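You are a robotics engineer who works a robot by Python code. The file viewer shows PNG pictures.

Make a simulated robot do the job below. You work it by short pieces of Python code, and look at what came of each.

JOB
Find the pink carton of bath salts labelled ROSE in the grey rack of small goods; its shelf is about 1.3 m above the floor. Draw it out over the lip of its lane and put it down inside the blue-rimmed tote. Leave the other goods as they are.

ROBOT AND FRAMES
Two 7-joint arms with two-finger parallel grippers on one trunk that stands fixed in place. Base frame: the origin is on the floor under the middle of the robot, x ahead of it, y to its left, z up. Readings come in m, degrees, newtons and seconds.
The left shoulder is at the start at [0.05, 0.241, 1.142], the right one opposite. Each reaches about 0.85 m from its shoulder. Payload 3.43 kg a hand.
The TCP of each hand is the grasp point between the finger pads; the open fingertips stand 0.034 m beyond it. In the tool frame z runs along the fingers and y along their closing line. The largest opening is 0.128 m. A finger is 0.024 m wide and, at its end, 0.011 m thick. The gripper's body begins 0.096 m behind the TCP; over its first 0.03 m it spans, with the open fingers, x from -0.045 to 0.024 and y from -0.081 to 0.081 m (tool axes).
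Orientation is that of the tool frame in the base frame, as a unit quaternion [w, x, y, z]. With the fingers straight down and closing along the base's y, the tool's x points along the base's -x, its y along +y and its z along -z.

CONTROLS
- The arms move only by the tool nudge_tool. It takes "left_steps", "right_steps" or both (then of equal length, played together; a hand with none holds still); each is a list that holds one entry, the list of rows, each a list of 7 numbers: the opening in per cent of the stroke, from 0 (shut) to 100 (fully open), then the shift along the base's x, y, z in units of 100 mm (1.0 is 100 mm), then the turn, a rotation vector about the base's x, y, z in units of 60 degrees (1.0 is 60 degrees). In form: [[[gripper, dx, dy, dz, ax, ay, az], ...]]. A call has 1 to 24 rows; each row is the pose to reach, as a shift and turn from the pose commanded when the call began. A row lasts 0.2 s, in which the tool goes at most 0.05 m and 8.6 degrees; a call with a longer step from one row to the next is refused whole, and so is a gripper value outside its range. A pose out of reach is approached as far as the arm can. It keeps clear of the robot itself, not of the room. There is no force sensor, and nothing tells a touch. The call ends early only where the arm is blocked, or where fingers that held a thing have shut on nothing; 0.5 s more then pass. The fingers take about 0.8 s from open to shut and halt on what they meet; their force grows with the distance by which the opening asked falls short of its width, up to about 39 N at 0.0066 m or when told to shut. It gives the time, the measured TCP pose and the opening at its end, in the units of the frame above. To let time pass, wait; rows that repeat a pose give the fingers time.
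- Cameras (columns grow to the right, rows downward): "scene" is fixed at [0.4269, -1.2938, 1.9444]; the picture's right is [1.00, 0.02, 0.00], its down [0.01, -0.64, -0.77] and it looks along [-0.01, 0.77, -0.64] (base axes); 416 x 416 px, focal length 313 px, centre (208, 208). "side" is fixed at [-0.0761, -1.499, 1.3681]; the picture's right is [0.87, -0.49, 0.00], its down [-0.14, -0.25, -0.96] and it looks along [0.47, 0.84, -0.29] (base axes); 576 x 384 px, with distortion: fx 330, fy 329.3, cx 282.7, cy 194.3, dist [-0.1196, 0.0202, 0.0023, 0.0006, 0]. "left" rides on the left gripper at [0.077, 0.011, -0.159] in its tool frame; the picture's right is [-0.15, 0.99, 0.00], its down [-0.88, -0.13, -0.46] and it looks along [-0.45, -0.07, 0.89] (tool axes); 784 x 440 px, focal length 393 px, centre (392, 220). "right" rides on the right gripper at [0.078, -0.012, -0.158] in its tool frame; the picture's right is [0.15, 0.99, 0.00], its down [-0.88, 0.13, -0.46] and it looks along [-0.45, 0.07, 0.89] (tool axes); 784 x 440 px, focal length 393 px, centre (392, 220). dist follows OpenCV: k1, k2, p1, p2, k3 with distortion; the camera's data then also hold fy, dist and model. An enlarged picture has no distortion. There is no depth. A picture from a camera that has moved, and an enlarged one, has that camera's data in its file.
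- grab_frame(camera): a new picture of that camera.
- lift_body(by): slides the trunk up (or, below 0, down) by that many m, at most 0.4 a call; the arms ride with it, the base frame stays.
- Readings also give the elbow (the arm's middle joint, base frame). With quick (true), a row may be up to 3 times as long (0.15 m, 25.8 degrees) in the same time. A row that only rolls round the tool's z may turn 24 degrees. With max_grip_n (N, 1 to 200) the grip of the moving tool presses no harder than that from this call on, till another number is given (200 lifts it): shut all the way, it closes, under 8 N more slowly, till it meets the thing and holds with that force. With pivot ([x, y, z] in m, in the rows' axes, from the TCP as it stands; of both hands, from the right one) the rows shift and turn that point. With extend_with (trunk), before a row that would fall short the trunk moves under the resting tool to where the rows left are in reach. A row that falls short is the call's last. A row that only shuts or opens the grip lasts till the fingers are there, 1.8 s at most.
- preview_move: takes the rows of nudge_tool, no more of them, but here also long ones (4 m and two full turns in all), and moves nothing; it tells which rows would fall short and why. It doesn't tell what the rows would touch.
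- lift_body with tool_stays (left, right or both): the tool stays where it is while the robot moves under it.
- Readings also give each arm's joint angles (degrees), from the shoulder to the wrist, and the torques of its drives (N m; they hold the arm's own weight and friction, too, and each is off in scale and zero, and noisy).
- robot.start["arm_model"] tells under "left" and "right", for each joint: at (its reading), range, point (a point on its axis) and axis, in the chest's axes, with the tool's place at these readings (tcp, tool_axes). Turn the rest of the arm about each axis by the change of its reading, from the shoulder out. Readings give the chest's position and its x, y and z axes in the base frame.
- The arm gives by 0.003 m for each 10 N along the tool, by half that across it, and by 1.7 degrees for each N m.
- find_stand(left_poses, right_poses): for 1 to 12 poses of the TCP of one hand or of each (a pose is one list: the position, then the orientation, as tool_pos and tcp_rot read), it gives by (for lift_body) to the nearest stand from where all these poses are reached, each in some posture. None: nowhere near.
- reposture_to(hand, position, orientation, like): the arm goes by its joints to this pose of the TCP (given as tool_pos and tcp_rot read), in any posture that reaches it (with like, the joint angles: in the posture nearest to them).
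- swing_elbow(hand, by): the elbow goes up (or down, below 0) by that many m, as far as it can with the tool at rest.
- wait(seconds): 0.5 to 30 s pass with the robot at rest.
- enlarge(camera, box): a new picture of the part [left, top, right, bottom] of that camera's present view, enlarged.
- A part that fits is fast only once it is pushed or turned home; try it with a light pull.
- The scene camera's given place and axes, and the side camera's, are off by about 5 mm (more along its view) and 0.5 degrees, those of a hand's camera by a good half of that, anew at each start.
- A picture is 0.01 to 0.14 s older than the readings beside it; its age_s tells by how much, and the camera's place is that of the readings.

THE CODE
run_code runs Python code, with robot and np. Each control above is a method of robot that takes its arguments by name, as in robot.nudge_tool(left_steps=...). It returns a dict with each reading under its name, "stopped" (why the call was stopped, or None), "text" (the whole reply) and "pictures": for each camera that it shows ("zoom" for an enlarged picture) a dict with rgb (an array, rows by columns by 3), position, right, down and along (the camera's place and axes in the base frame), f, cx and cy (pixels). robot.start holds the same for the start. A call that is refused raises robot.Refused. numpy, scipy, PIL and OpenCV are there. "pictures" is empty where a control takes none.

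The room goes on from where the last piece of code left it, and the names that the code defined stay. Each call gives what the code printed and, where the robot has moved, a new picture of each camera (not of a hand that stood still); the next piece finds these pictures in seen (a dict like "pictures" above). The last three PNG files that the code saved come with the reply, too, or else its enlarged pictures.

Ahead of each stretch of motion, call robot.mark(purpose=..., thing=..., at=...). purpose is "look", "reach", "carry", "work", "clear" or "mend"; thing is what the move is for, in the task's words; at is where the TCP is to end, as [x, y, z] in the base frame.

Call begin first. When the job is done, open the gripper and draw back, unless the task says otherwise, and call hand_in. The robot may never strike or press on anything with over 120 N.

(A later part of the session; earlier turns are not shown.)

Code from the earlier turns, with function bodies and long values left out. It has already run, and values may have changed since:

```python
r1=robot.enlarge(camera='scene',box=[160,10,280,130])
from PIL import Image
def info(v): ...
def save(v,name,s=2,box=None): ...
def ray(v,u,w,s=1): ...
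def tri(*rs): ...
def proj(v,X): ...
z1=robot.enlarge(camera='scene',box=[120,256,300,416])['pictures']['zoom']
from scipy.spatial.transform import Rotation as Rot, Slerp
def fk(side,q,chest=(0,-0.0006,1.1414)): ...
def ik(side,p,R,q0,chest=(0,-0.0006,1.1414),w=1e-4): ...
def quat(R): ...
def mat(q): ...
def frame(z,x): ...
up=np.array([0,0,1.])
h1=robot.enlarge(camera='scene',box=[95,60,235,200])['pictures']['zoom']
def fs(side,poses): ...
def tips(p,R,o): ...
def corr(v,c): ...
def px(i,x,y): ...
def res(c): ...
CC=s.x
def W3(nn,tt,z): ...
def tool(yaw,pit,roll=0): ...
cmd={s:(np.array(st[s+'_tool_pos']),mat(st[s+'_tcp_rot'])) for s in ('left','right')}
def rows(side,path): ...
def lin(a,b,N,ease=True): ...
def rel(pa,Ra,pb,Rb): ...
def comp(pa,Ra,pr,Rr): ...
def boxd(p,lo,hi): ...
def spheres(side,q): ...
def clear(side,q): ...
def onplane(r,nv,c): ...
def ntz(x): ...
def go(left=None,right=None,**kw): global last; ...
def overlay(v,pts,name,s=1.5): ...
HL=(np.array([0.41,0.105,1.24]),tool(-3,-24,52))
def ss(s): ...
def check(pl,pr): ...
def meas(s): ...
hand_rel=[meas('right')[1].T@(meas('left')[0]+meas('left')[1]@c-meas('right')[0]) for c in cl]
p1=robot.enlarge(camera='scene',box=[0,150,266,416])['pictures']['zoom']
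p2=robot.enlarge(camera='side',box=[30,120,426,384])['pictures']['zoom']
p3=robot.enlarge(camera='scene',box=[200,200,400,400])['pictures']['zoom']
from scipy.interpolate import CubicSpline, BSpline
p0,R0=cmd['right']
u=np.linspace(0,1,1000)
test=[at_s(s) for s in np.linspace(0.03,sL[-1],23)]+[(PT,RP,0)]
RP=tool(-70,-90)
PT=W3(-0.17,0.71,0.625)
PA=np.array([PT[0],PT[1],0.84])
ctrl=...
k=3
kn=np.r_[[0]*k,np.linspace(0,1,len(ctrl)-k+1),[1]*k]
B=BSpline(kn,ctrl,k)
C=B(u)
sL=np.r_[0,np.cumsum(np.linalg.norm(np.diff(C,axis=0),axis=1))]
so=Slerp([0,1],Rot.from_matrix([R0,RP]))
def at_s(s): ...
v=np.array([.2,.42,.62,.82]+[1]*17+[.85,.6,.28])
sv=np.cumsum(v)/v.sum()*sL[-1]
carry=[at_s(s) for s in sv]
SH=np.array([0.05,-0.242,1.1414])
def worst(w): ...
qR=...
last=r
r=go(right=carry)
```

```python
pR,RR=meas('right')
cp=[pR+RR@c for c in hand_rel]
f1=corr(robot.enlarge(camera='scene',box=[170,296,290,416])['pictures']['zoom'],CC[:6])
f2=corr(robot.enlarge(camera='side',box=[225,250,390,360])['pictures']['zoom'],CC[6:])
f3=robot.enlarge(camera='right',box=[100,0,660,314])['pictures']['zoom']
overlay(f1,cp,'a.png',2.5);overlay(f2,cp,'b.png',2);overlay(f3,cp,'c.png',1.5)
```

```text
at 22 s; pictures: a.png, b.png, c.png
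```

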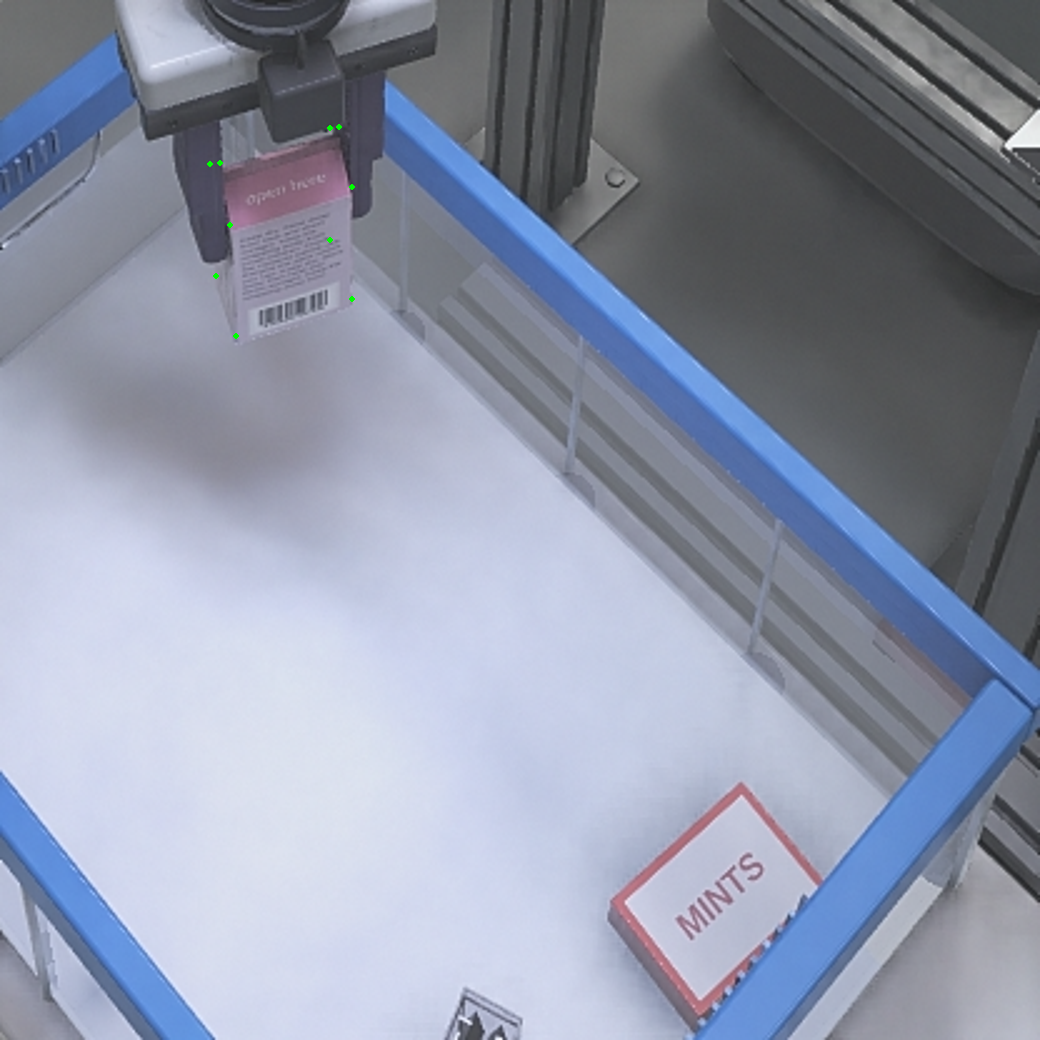

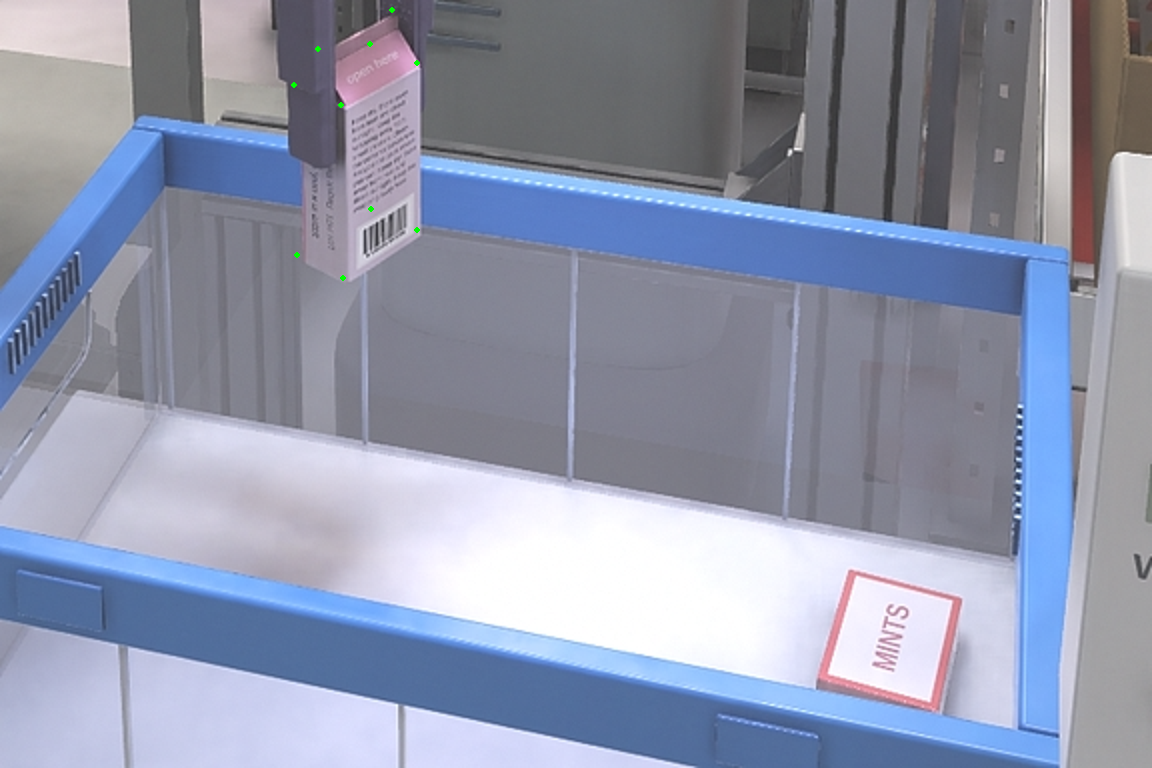

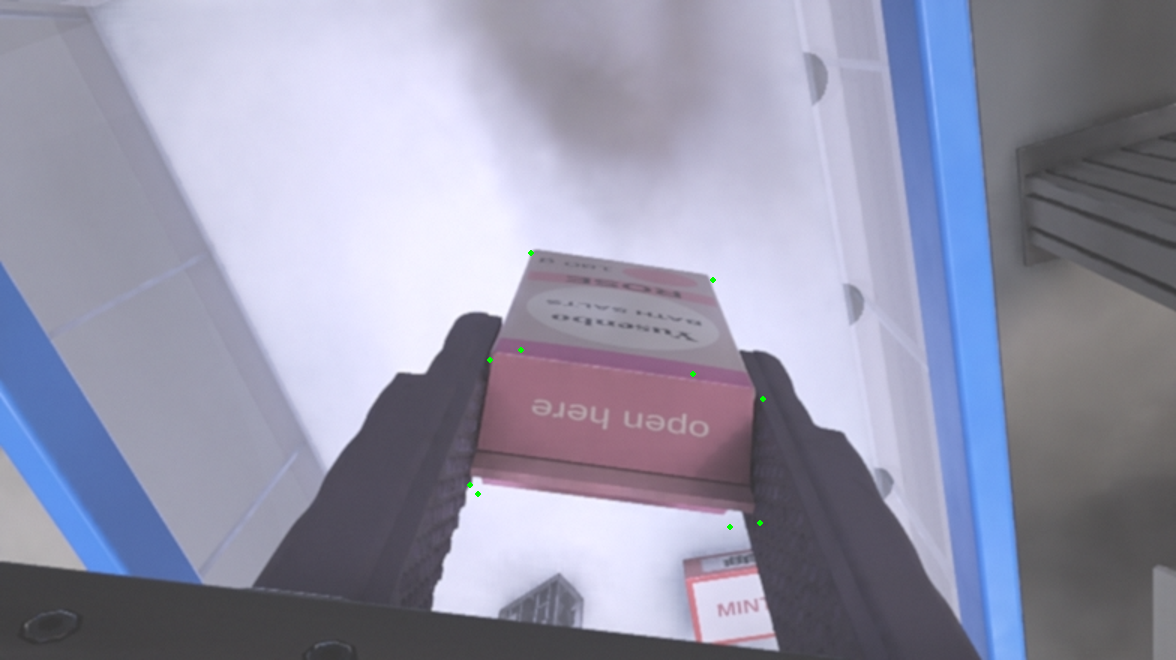

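```python
Q={'cartBL':((237,342),(348,281),None),'cartBR':((353,304),(422,232),None),'rib1':((402,312),(366,444),(829,62)),'rib2':((569,473),(570,481),(858,296)),'rib3':((752,652),(786,519),(885,486)),
'mintTop':((611,901),(817,679),(688,578)),'mintBot':((609,921),(817,697),(683,561)),'mint1':((741,783),(849,570),None)}
for k,(a,b,c) in Q.items():
    rs=[ray(f1,a[0]-1,a[1]-5,2.5),ray(f2,b[0]-5,b[1]-2.5,2)]
    print(k,ntz(tri(*rs)[0]),np.round(tri(*rs)[1],4),end=' ')
    if c:
        x,e=tri(*rs,ray(f3,c[0],c[1]+3,1.5));print(ntz(x),np.round(e,4),end='')
    print()
print(ntz(cp[4]),ntz(cp[6]))
```

```text
cartBL [-0.2025  0.7128  0.7404] [0.0001 0.0001] 
cartBR [-0.1502  0.7369  0.7412] [0.0001 0.0001] 
rib1 [-0.0513  0.674   0.5269] [0. 0.] [-0.0475  0.674   0.5246] [0.0029 0.0012 0.004 ]
rib2 [-0.0503  0.799   0.5261] [0.0004 0.0004] [-0.0505  0.8004  0.5281] [0.0007 0.002  0.0027]
rib3 [-0.0512  0.9249  0.5276] [0.0006 0.0006] [-0.0536  0.9268  0.5329] [0.0002 0.0034 0.0034]
mintTop [-0.1934  0.9557  0.5482] [0.0007 0.0007] [-0.1909  0.9555  0.5455] [0.0018 0.0009 0.0014]
mintBot [-0.1978  0.9579  0.5408] [0.0022 0.0022] [-0.1915  0.9555  0.5305] [0.0043 0.004  0.0028]
mint1 [-0.1104  0.9644  0.5491] [0.0008 0.0008] 
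[-0.1502  0.7368  0.7408] [-0.2025  0.7127  0.7409]
at 22 s; pictures: none, as the robot has not moved
```

```python
PT[2]=0.628
v=np.array([.35,.75,1,1,1,.8,.55,.3,.15,.07]);sv=np.cumsum(v)/v.sum()
path=[(PA+(PT-PA)*s,RP,0) for s in sv]
robot.mark(purpose='carry',thing='pink carton of bath salts labelled ROSE, onto the floor of the blue-rimmed tote',at=[float(v) for v in PT])
r=go(right=path)
f2=corr(robot.enlarge(camera='side',box=[240,280,345,350])['pictures']['zoom'],CC[6:]);save(f2,'a.png')
save(robot.enlarge(camera='side',box=[380,280,536,384])['pictures']['zoom'],'b.png',1)
```

```text
stopped: None
clock: 24.9
left_tool_pos: [0.4115, 0.106, 1.2392]
left_tcp_rot: [0.498, 0.387, 0.743, 0.224]
left_opening: 0.113
left_joint angles: [-18.9, 143.8, 72.2, 134.8, -98.2, 73.7, -134.1]
left_joint torques: [6.01, 1.59, 3.09, -5.44, -1.05, 0.13, 0.0]
left_elbow: [0.1386, 0.4112, 1.3858]
right_tool_pos: [0.3821, -0.6222, 0.6271]
right_tcp_rot: [-0.001, 0.571, 0.821, 0.0]
right_opening: 0.0574
right_joint angles: [57.6, 63.7, -104.7, 46.5, -66.9, 49.2, -134.4]
right_joint torques: [10.34, 5.8, 3.18, -2.48, 0.12, -0.2, 0.0]
right_elbow: [0.1762, -0.5136, 1.051]
right joints allow a turn about the tool's z of: [310.0, -40.0]
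trunk travel left (down, up): [-0.313, 0.088]
chest position: [0.0003, 0.0012, 1.1413]
chest axes: [[1.0, 0.0, -0.0001], [0.0, 1.0, 0.0002], [0.0001, -0.0002, 1.0]]
at 25 s; pictures: scene, right, side, a.png, b.png
```

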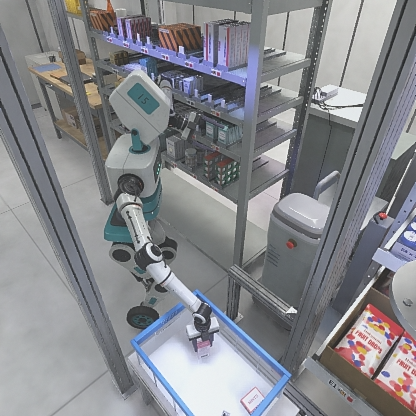

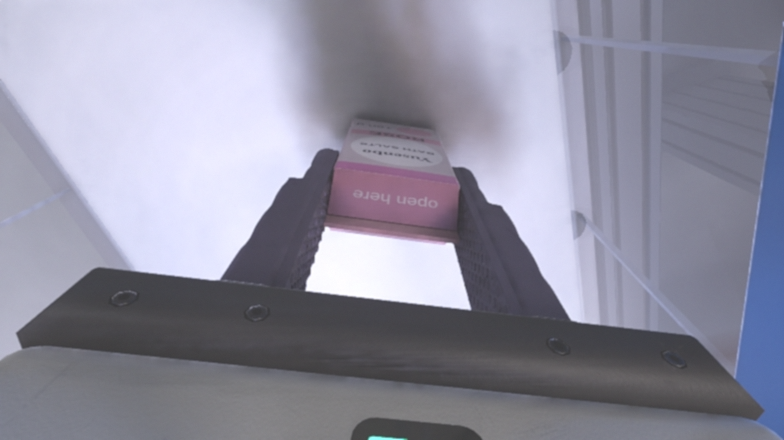

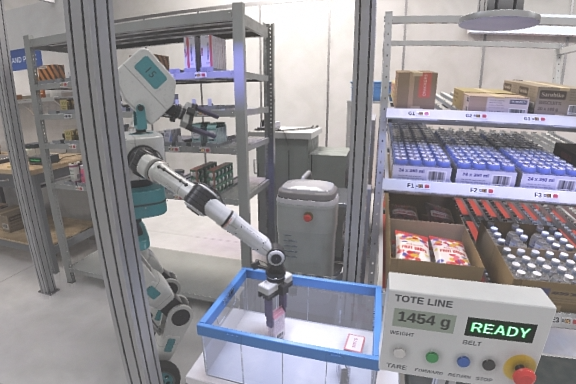

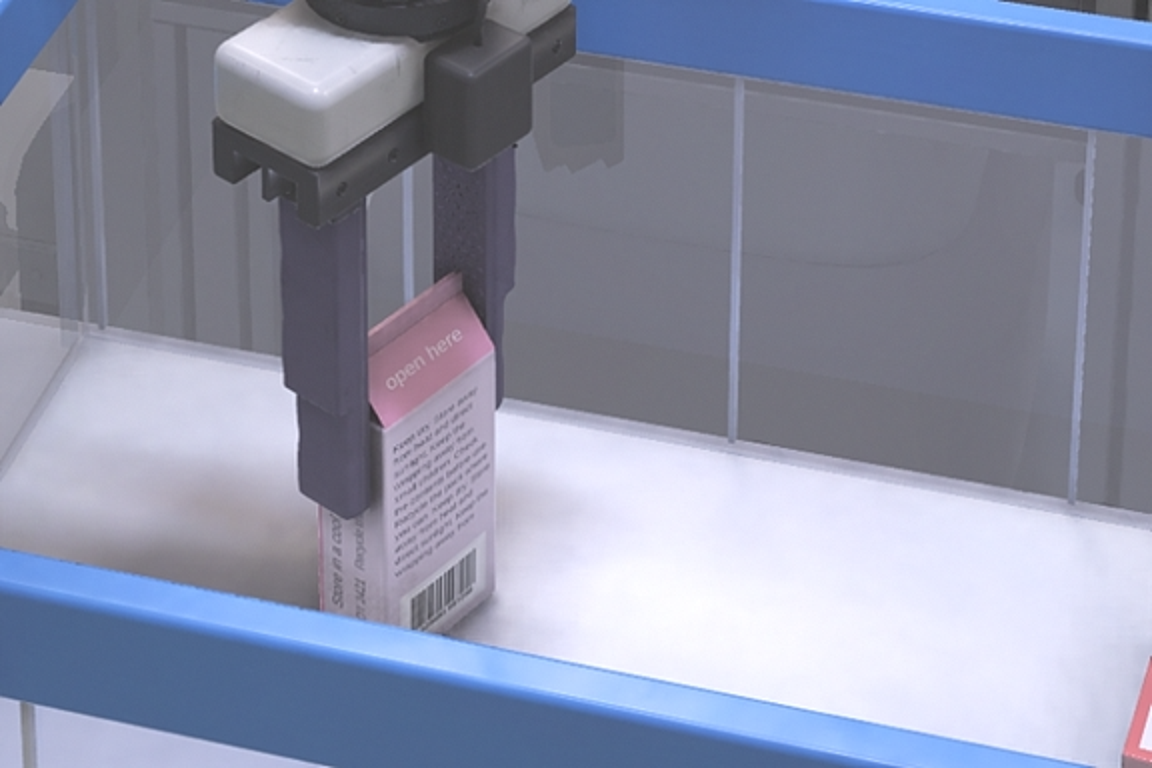

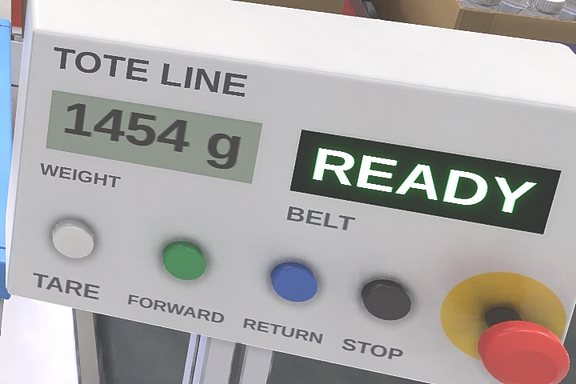

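```python
f4=robot.enlarge(camera='right',box=[300,0,740,247])['pictures']['zoom'];save(f4,'a.png',1.5)
f5=corr(robot.enlarge(camera='scene',box=[180,325,240,385])['pictures']['zoom'],CC[:6]);save(f5,'b.png',2)
for k,uv in (('rib1',(569,37)),('rib2',(583,219))):
    a,b,c=Q[k]
    x,e=tri(ray(f1,a[0]-1,a[1]-5,2.5),ray(f2,b[0]-5,b[1]-2.5,2),ray(seen['right'],uv[0],uv[1]+1.5));print(k,ntz(x),e)
```

```text
rib1 [-0.0437  0.6658  0.5003] [0.0031428935119983503, 0.012267523824700003, 0.011804986615665014]
rib2 [-0.0595  0.7787  0.5267] [0.022548301933749532, 0.03948003013547613, 0.019705738982741014]
at 25 s; pictures: a.png, b.png
```

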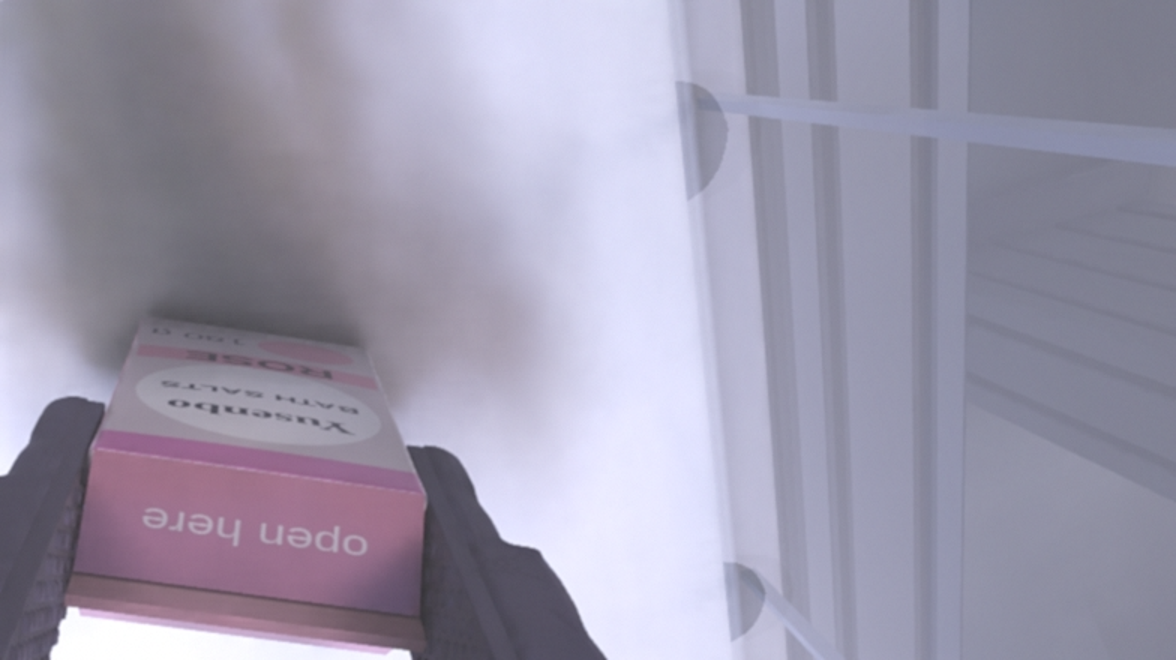

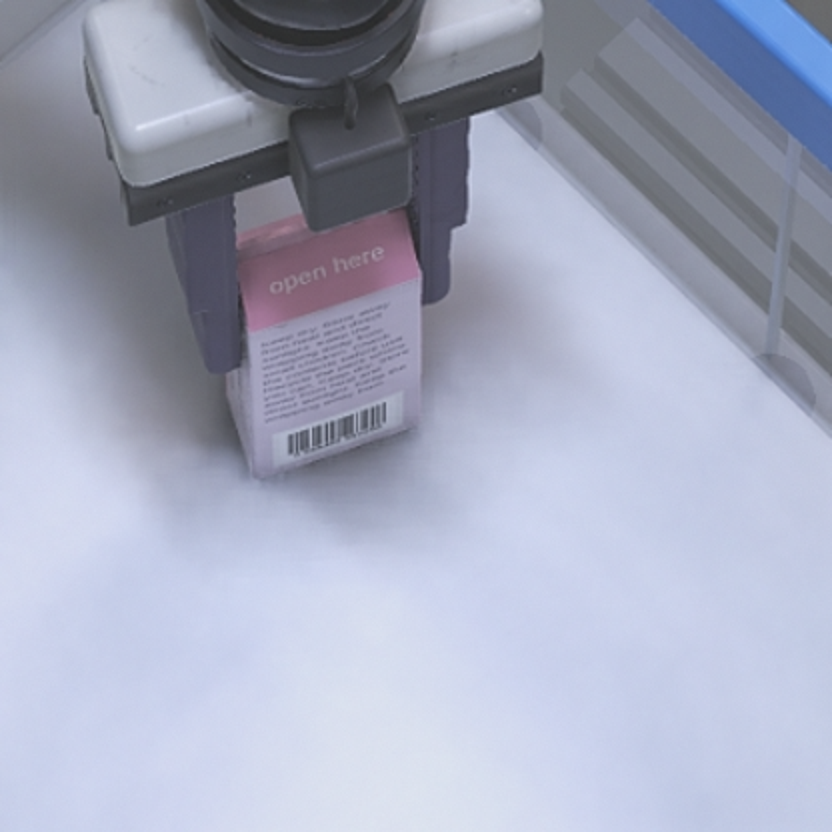

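```python
for k,uv,sv_ in (('rib1',(693,101),None),('rib2',(754,574),(732,443))):
    a,b,c=Q[k]
    rs=[ray(f1,a[0]-1,a[1]-5,2.5),ray(f3,c[0],c[1]+3,1.5),ray(f4,uv[0],uv[1]+4,1.5)]
    if sv_: rs.append(ray(f2,sv_[0]-8,sv_[1]-4,2))
    x,e=tri(*rs);print(k,ntz(x),np.round(e,4))
for k,c,d in (('disc1a',(804,53),(677,81)),('disc1b',(812,106),(688,201)),('disc2a',(844,283),(724,562)),('disc2b',(850,325),(731,641))):
    x,e=tri(ray(f3,c[0],c[1]+3,1.5),ray(f4,d[0],d[1]+4,1.5));print(k,ntz(x),np.round(e,4))
```

```text
rib1 [-0.0482  0.6736  0.5219] [0.0019 0.0053 0.0037]
rib2 [-0.049   0.7995  0.5259] [0.0012 0.0036 0.0022 0.0013]
disc1a [-0.0546  0.6681  0.5197] [0.0008 0.0008]
disc1b [-0.0552  0.6946  0.5212] [0.0006 0.0006]
disc2a [-0.0533  0.7961  0.5179] [0.0001 0.0001]
disc2b [-0.0539  0.8221  0.5192] [0.0002 0.0002]
at 25 s; pictures: none, as the robot has not moved
```

```python
PT2=PT-up*0.0035
robot.mark(purpose='carry',thing='pink carton of bath salts labelled ROSE, onto the floor of the blue-rimmed tote',at=[float(v) for v in PT2])
r=go(right=[(PT2,RP,0)])
save(robot.enlarge(camera='side',box=[240,240,456,384])['pictures']['zoom'],'b.png',1.5)
```

```text
stopped: None
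clock: 25.3
left_tool_pos: [0.4112, 0.1066, 1.2393]
left_tcp_rot: [0.499, 0.387, 0.743, 0.225]
left_opening: 0.113
left_joint angles: [-18.9, 143.8, 72.2, 134.8, -98.2, 73.7, -134.1]
left_joint torques: [5.63, 1.38, 3.0, -5.4, -1.11, 0.11, 0.07]
left_elbow: [0.1386, 0.4112, 1.3858]
right_tool_pos: [0.3811, -0.6218, 0.627]
right_tcp_rot: [-0.002, 0.572, 0.82, 0.001]
right_opening: 0.0574
right_joint angles: [57.1, 63.3, -104.4, 45.3, -66.2, 49.3, -135.2]
right_joint torques: [9.58, 5.84, 2.11, -2.13, -0.28, -0.36, 0.04]
right_elbow: [0.181, -0.5106, 1.0523]
right joints allow a turn about the tool's z of: [310.0, -30.0]
trunk travel left (down, up): [-0.313, 0.088]
chest position: [-0.0001, -0.0002, 1.1419]
chest axes: [[1.0, 0.0, 0.0002], [0.0, 1.0, -0.0004], [-0.0002, 0.0004, 1.0]]
at 25 s; pictures: scene, side, b.png
```

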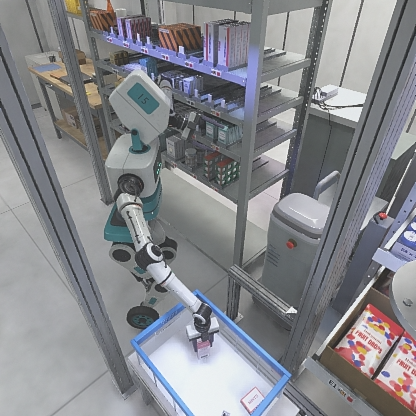

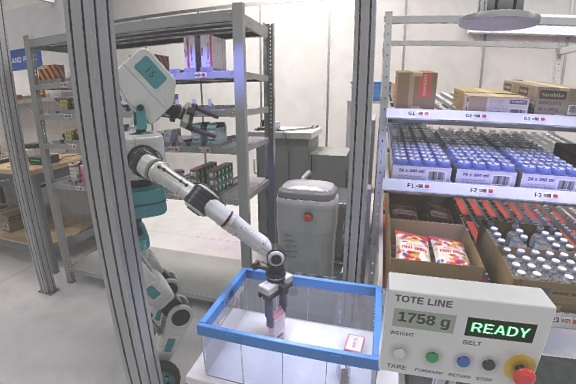

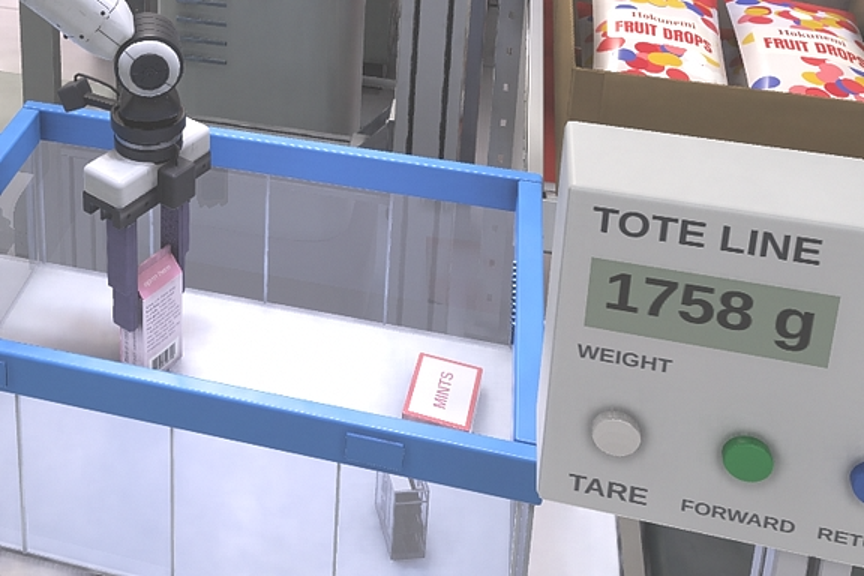

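```python
PE=np.array([PT[0]+0.004,PT[1],0.82])
path=[(PT2,RP,0.095)]+lin((PT2,RP,0.095),(PE,RP,0.095),7)
robot.mark(purpose='clear',thing='pink carton of bath salts labelled ROSE, standing in the blue-rimmed tote',at=[float(v) for v in PE])
r=go(right=path)
save(robot.enlarge(camera='side',box=[190,170,511,384])['pictures']['zoom'],'a.png',2)
a=robot.enlarge(camera='scene',box=[160,10,280,130])['pictures']['zoom'];b=robot.enlarge(camera='scene',box=[120,256,300,416])['pictures']['zoom'];c=robot.enlarge(camera='scene',box=[95,60,235,200])['pictures']['zoom']
Image.fromarray(np.vstack([np.hstack([r1['pictures']['zoom']['rgb'],z1['rgb'],h1['rgb']]),np.hstack([a['rgb'],b['rgb'],c['rgb']])])).save('b.png')
```

```text
stopped: None
clock: 27.8
left_tool_pos: [0.4114, 0.1062, 1.2391]
left_tcp_rot: [0.497, 0.388, 0.743, 0.224]
left_opening: 0.113
left_joint angles: [-18.9, 143.8, 72.2, 134.8, -98.2, 73.7, -134.1]
left_joint torques: [5.91, 0.72, 3.39, -5.49, -1.06, 0.07, -0.04]
left_elbow: [0.1386, 0.4112, 1.3858]
right_tool_pos: [0.3862, -0.6219, 0.82]
right_tcp_rot: [-0.001, 0.572, 0.82, 0.001]
right_opening: 0.0948
right_joint angles: [81.5, 83.5, -96.6, 73.0, -86.4, 75.4, -121.3]
right_joint torques: [7.94, 0.0, 5.29, -0.37, 0.12, -0.05, -0.03]
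right_elbow: [0.1054, -0.5462, 1.1314]
right joints allow a turn about the tool's z of: [290.0, -50.0]
trunk travel left (down, up): [-0.313, 0.088]
chest position: [-0.0, -0.0005, 1.1417]
chest axes: [[1.0, 0.0, -0.0001], [0.0, 1.0, 0.0], [0.0001, 0.0, 1.0]]
at 28 s; pictures: scene, right, side, a.png, b.png
```

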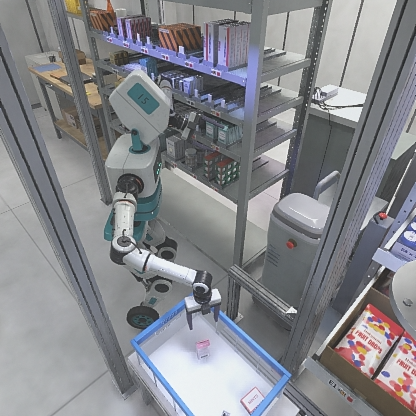

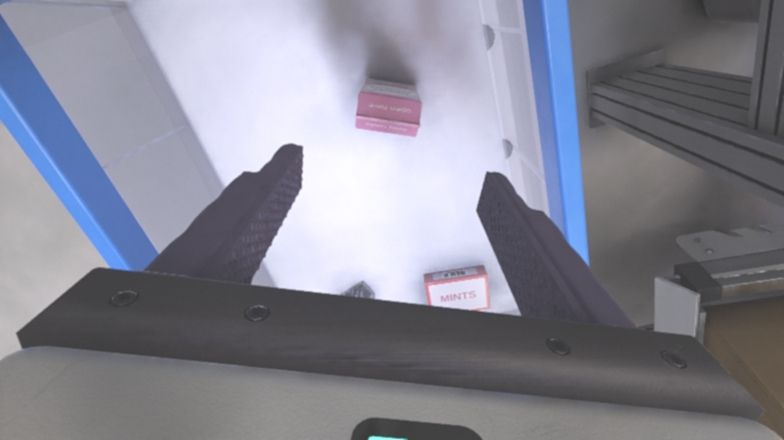

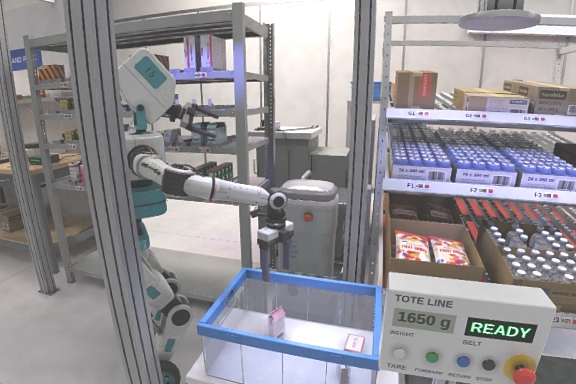

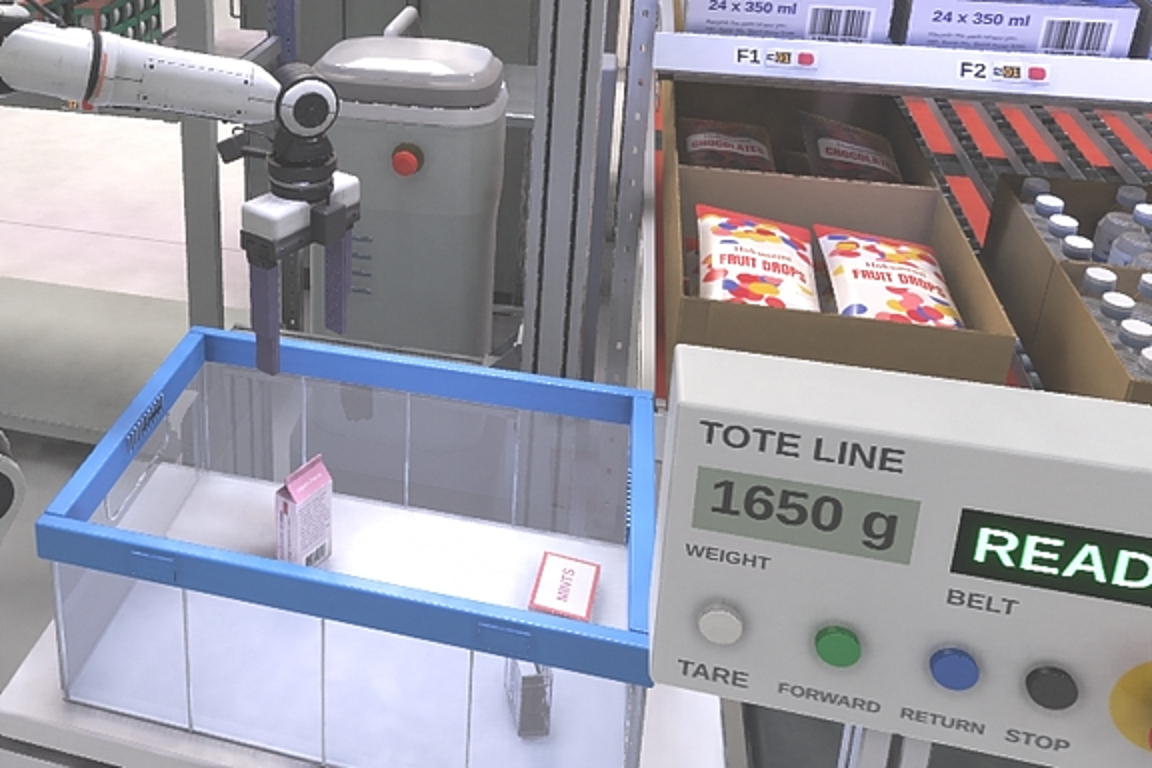

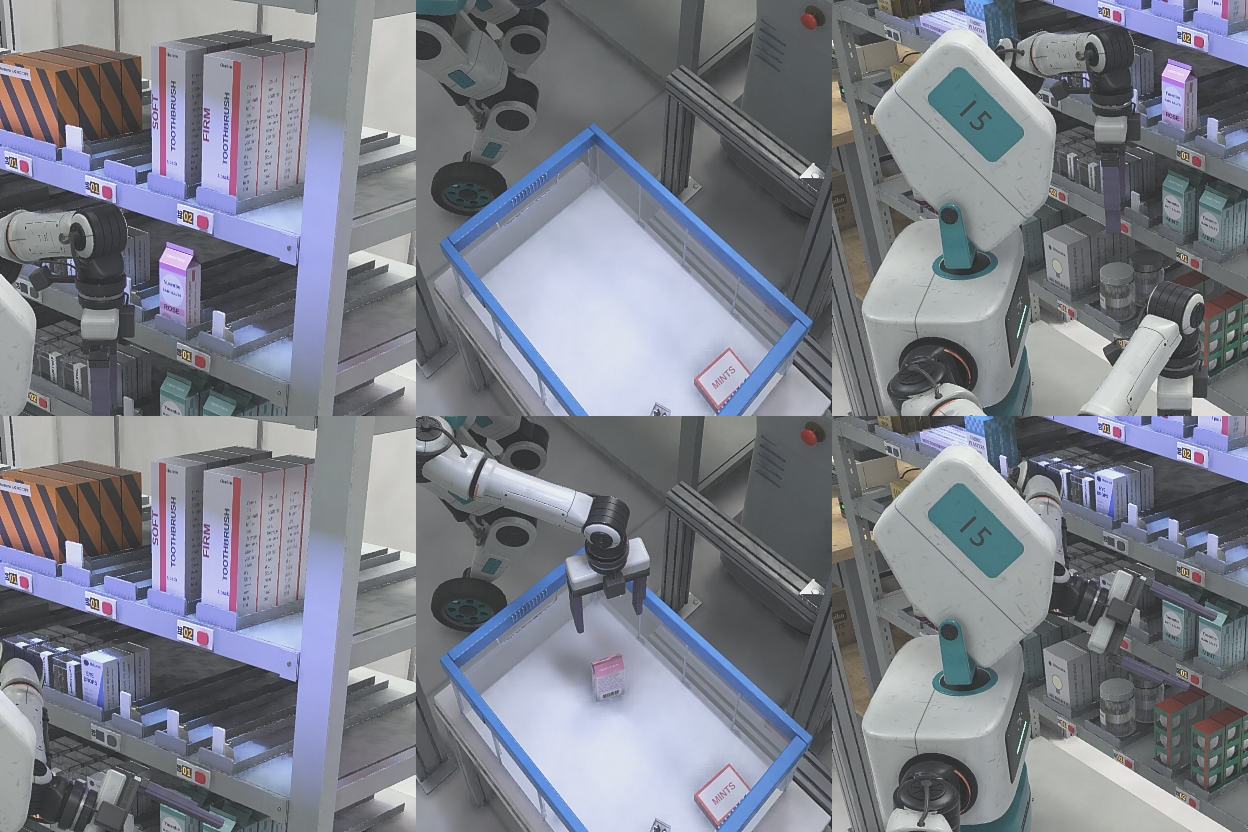

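Request:
hand_in()

```text
Handed in.
```

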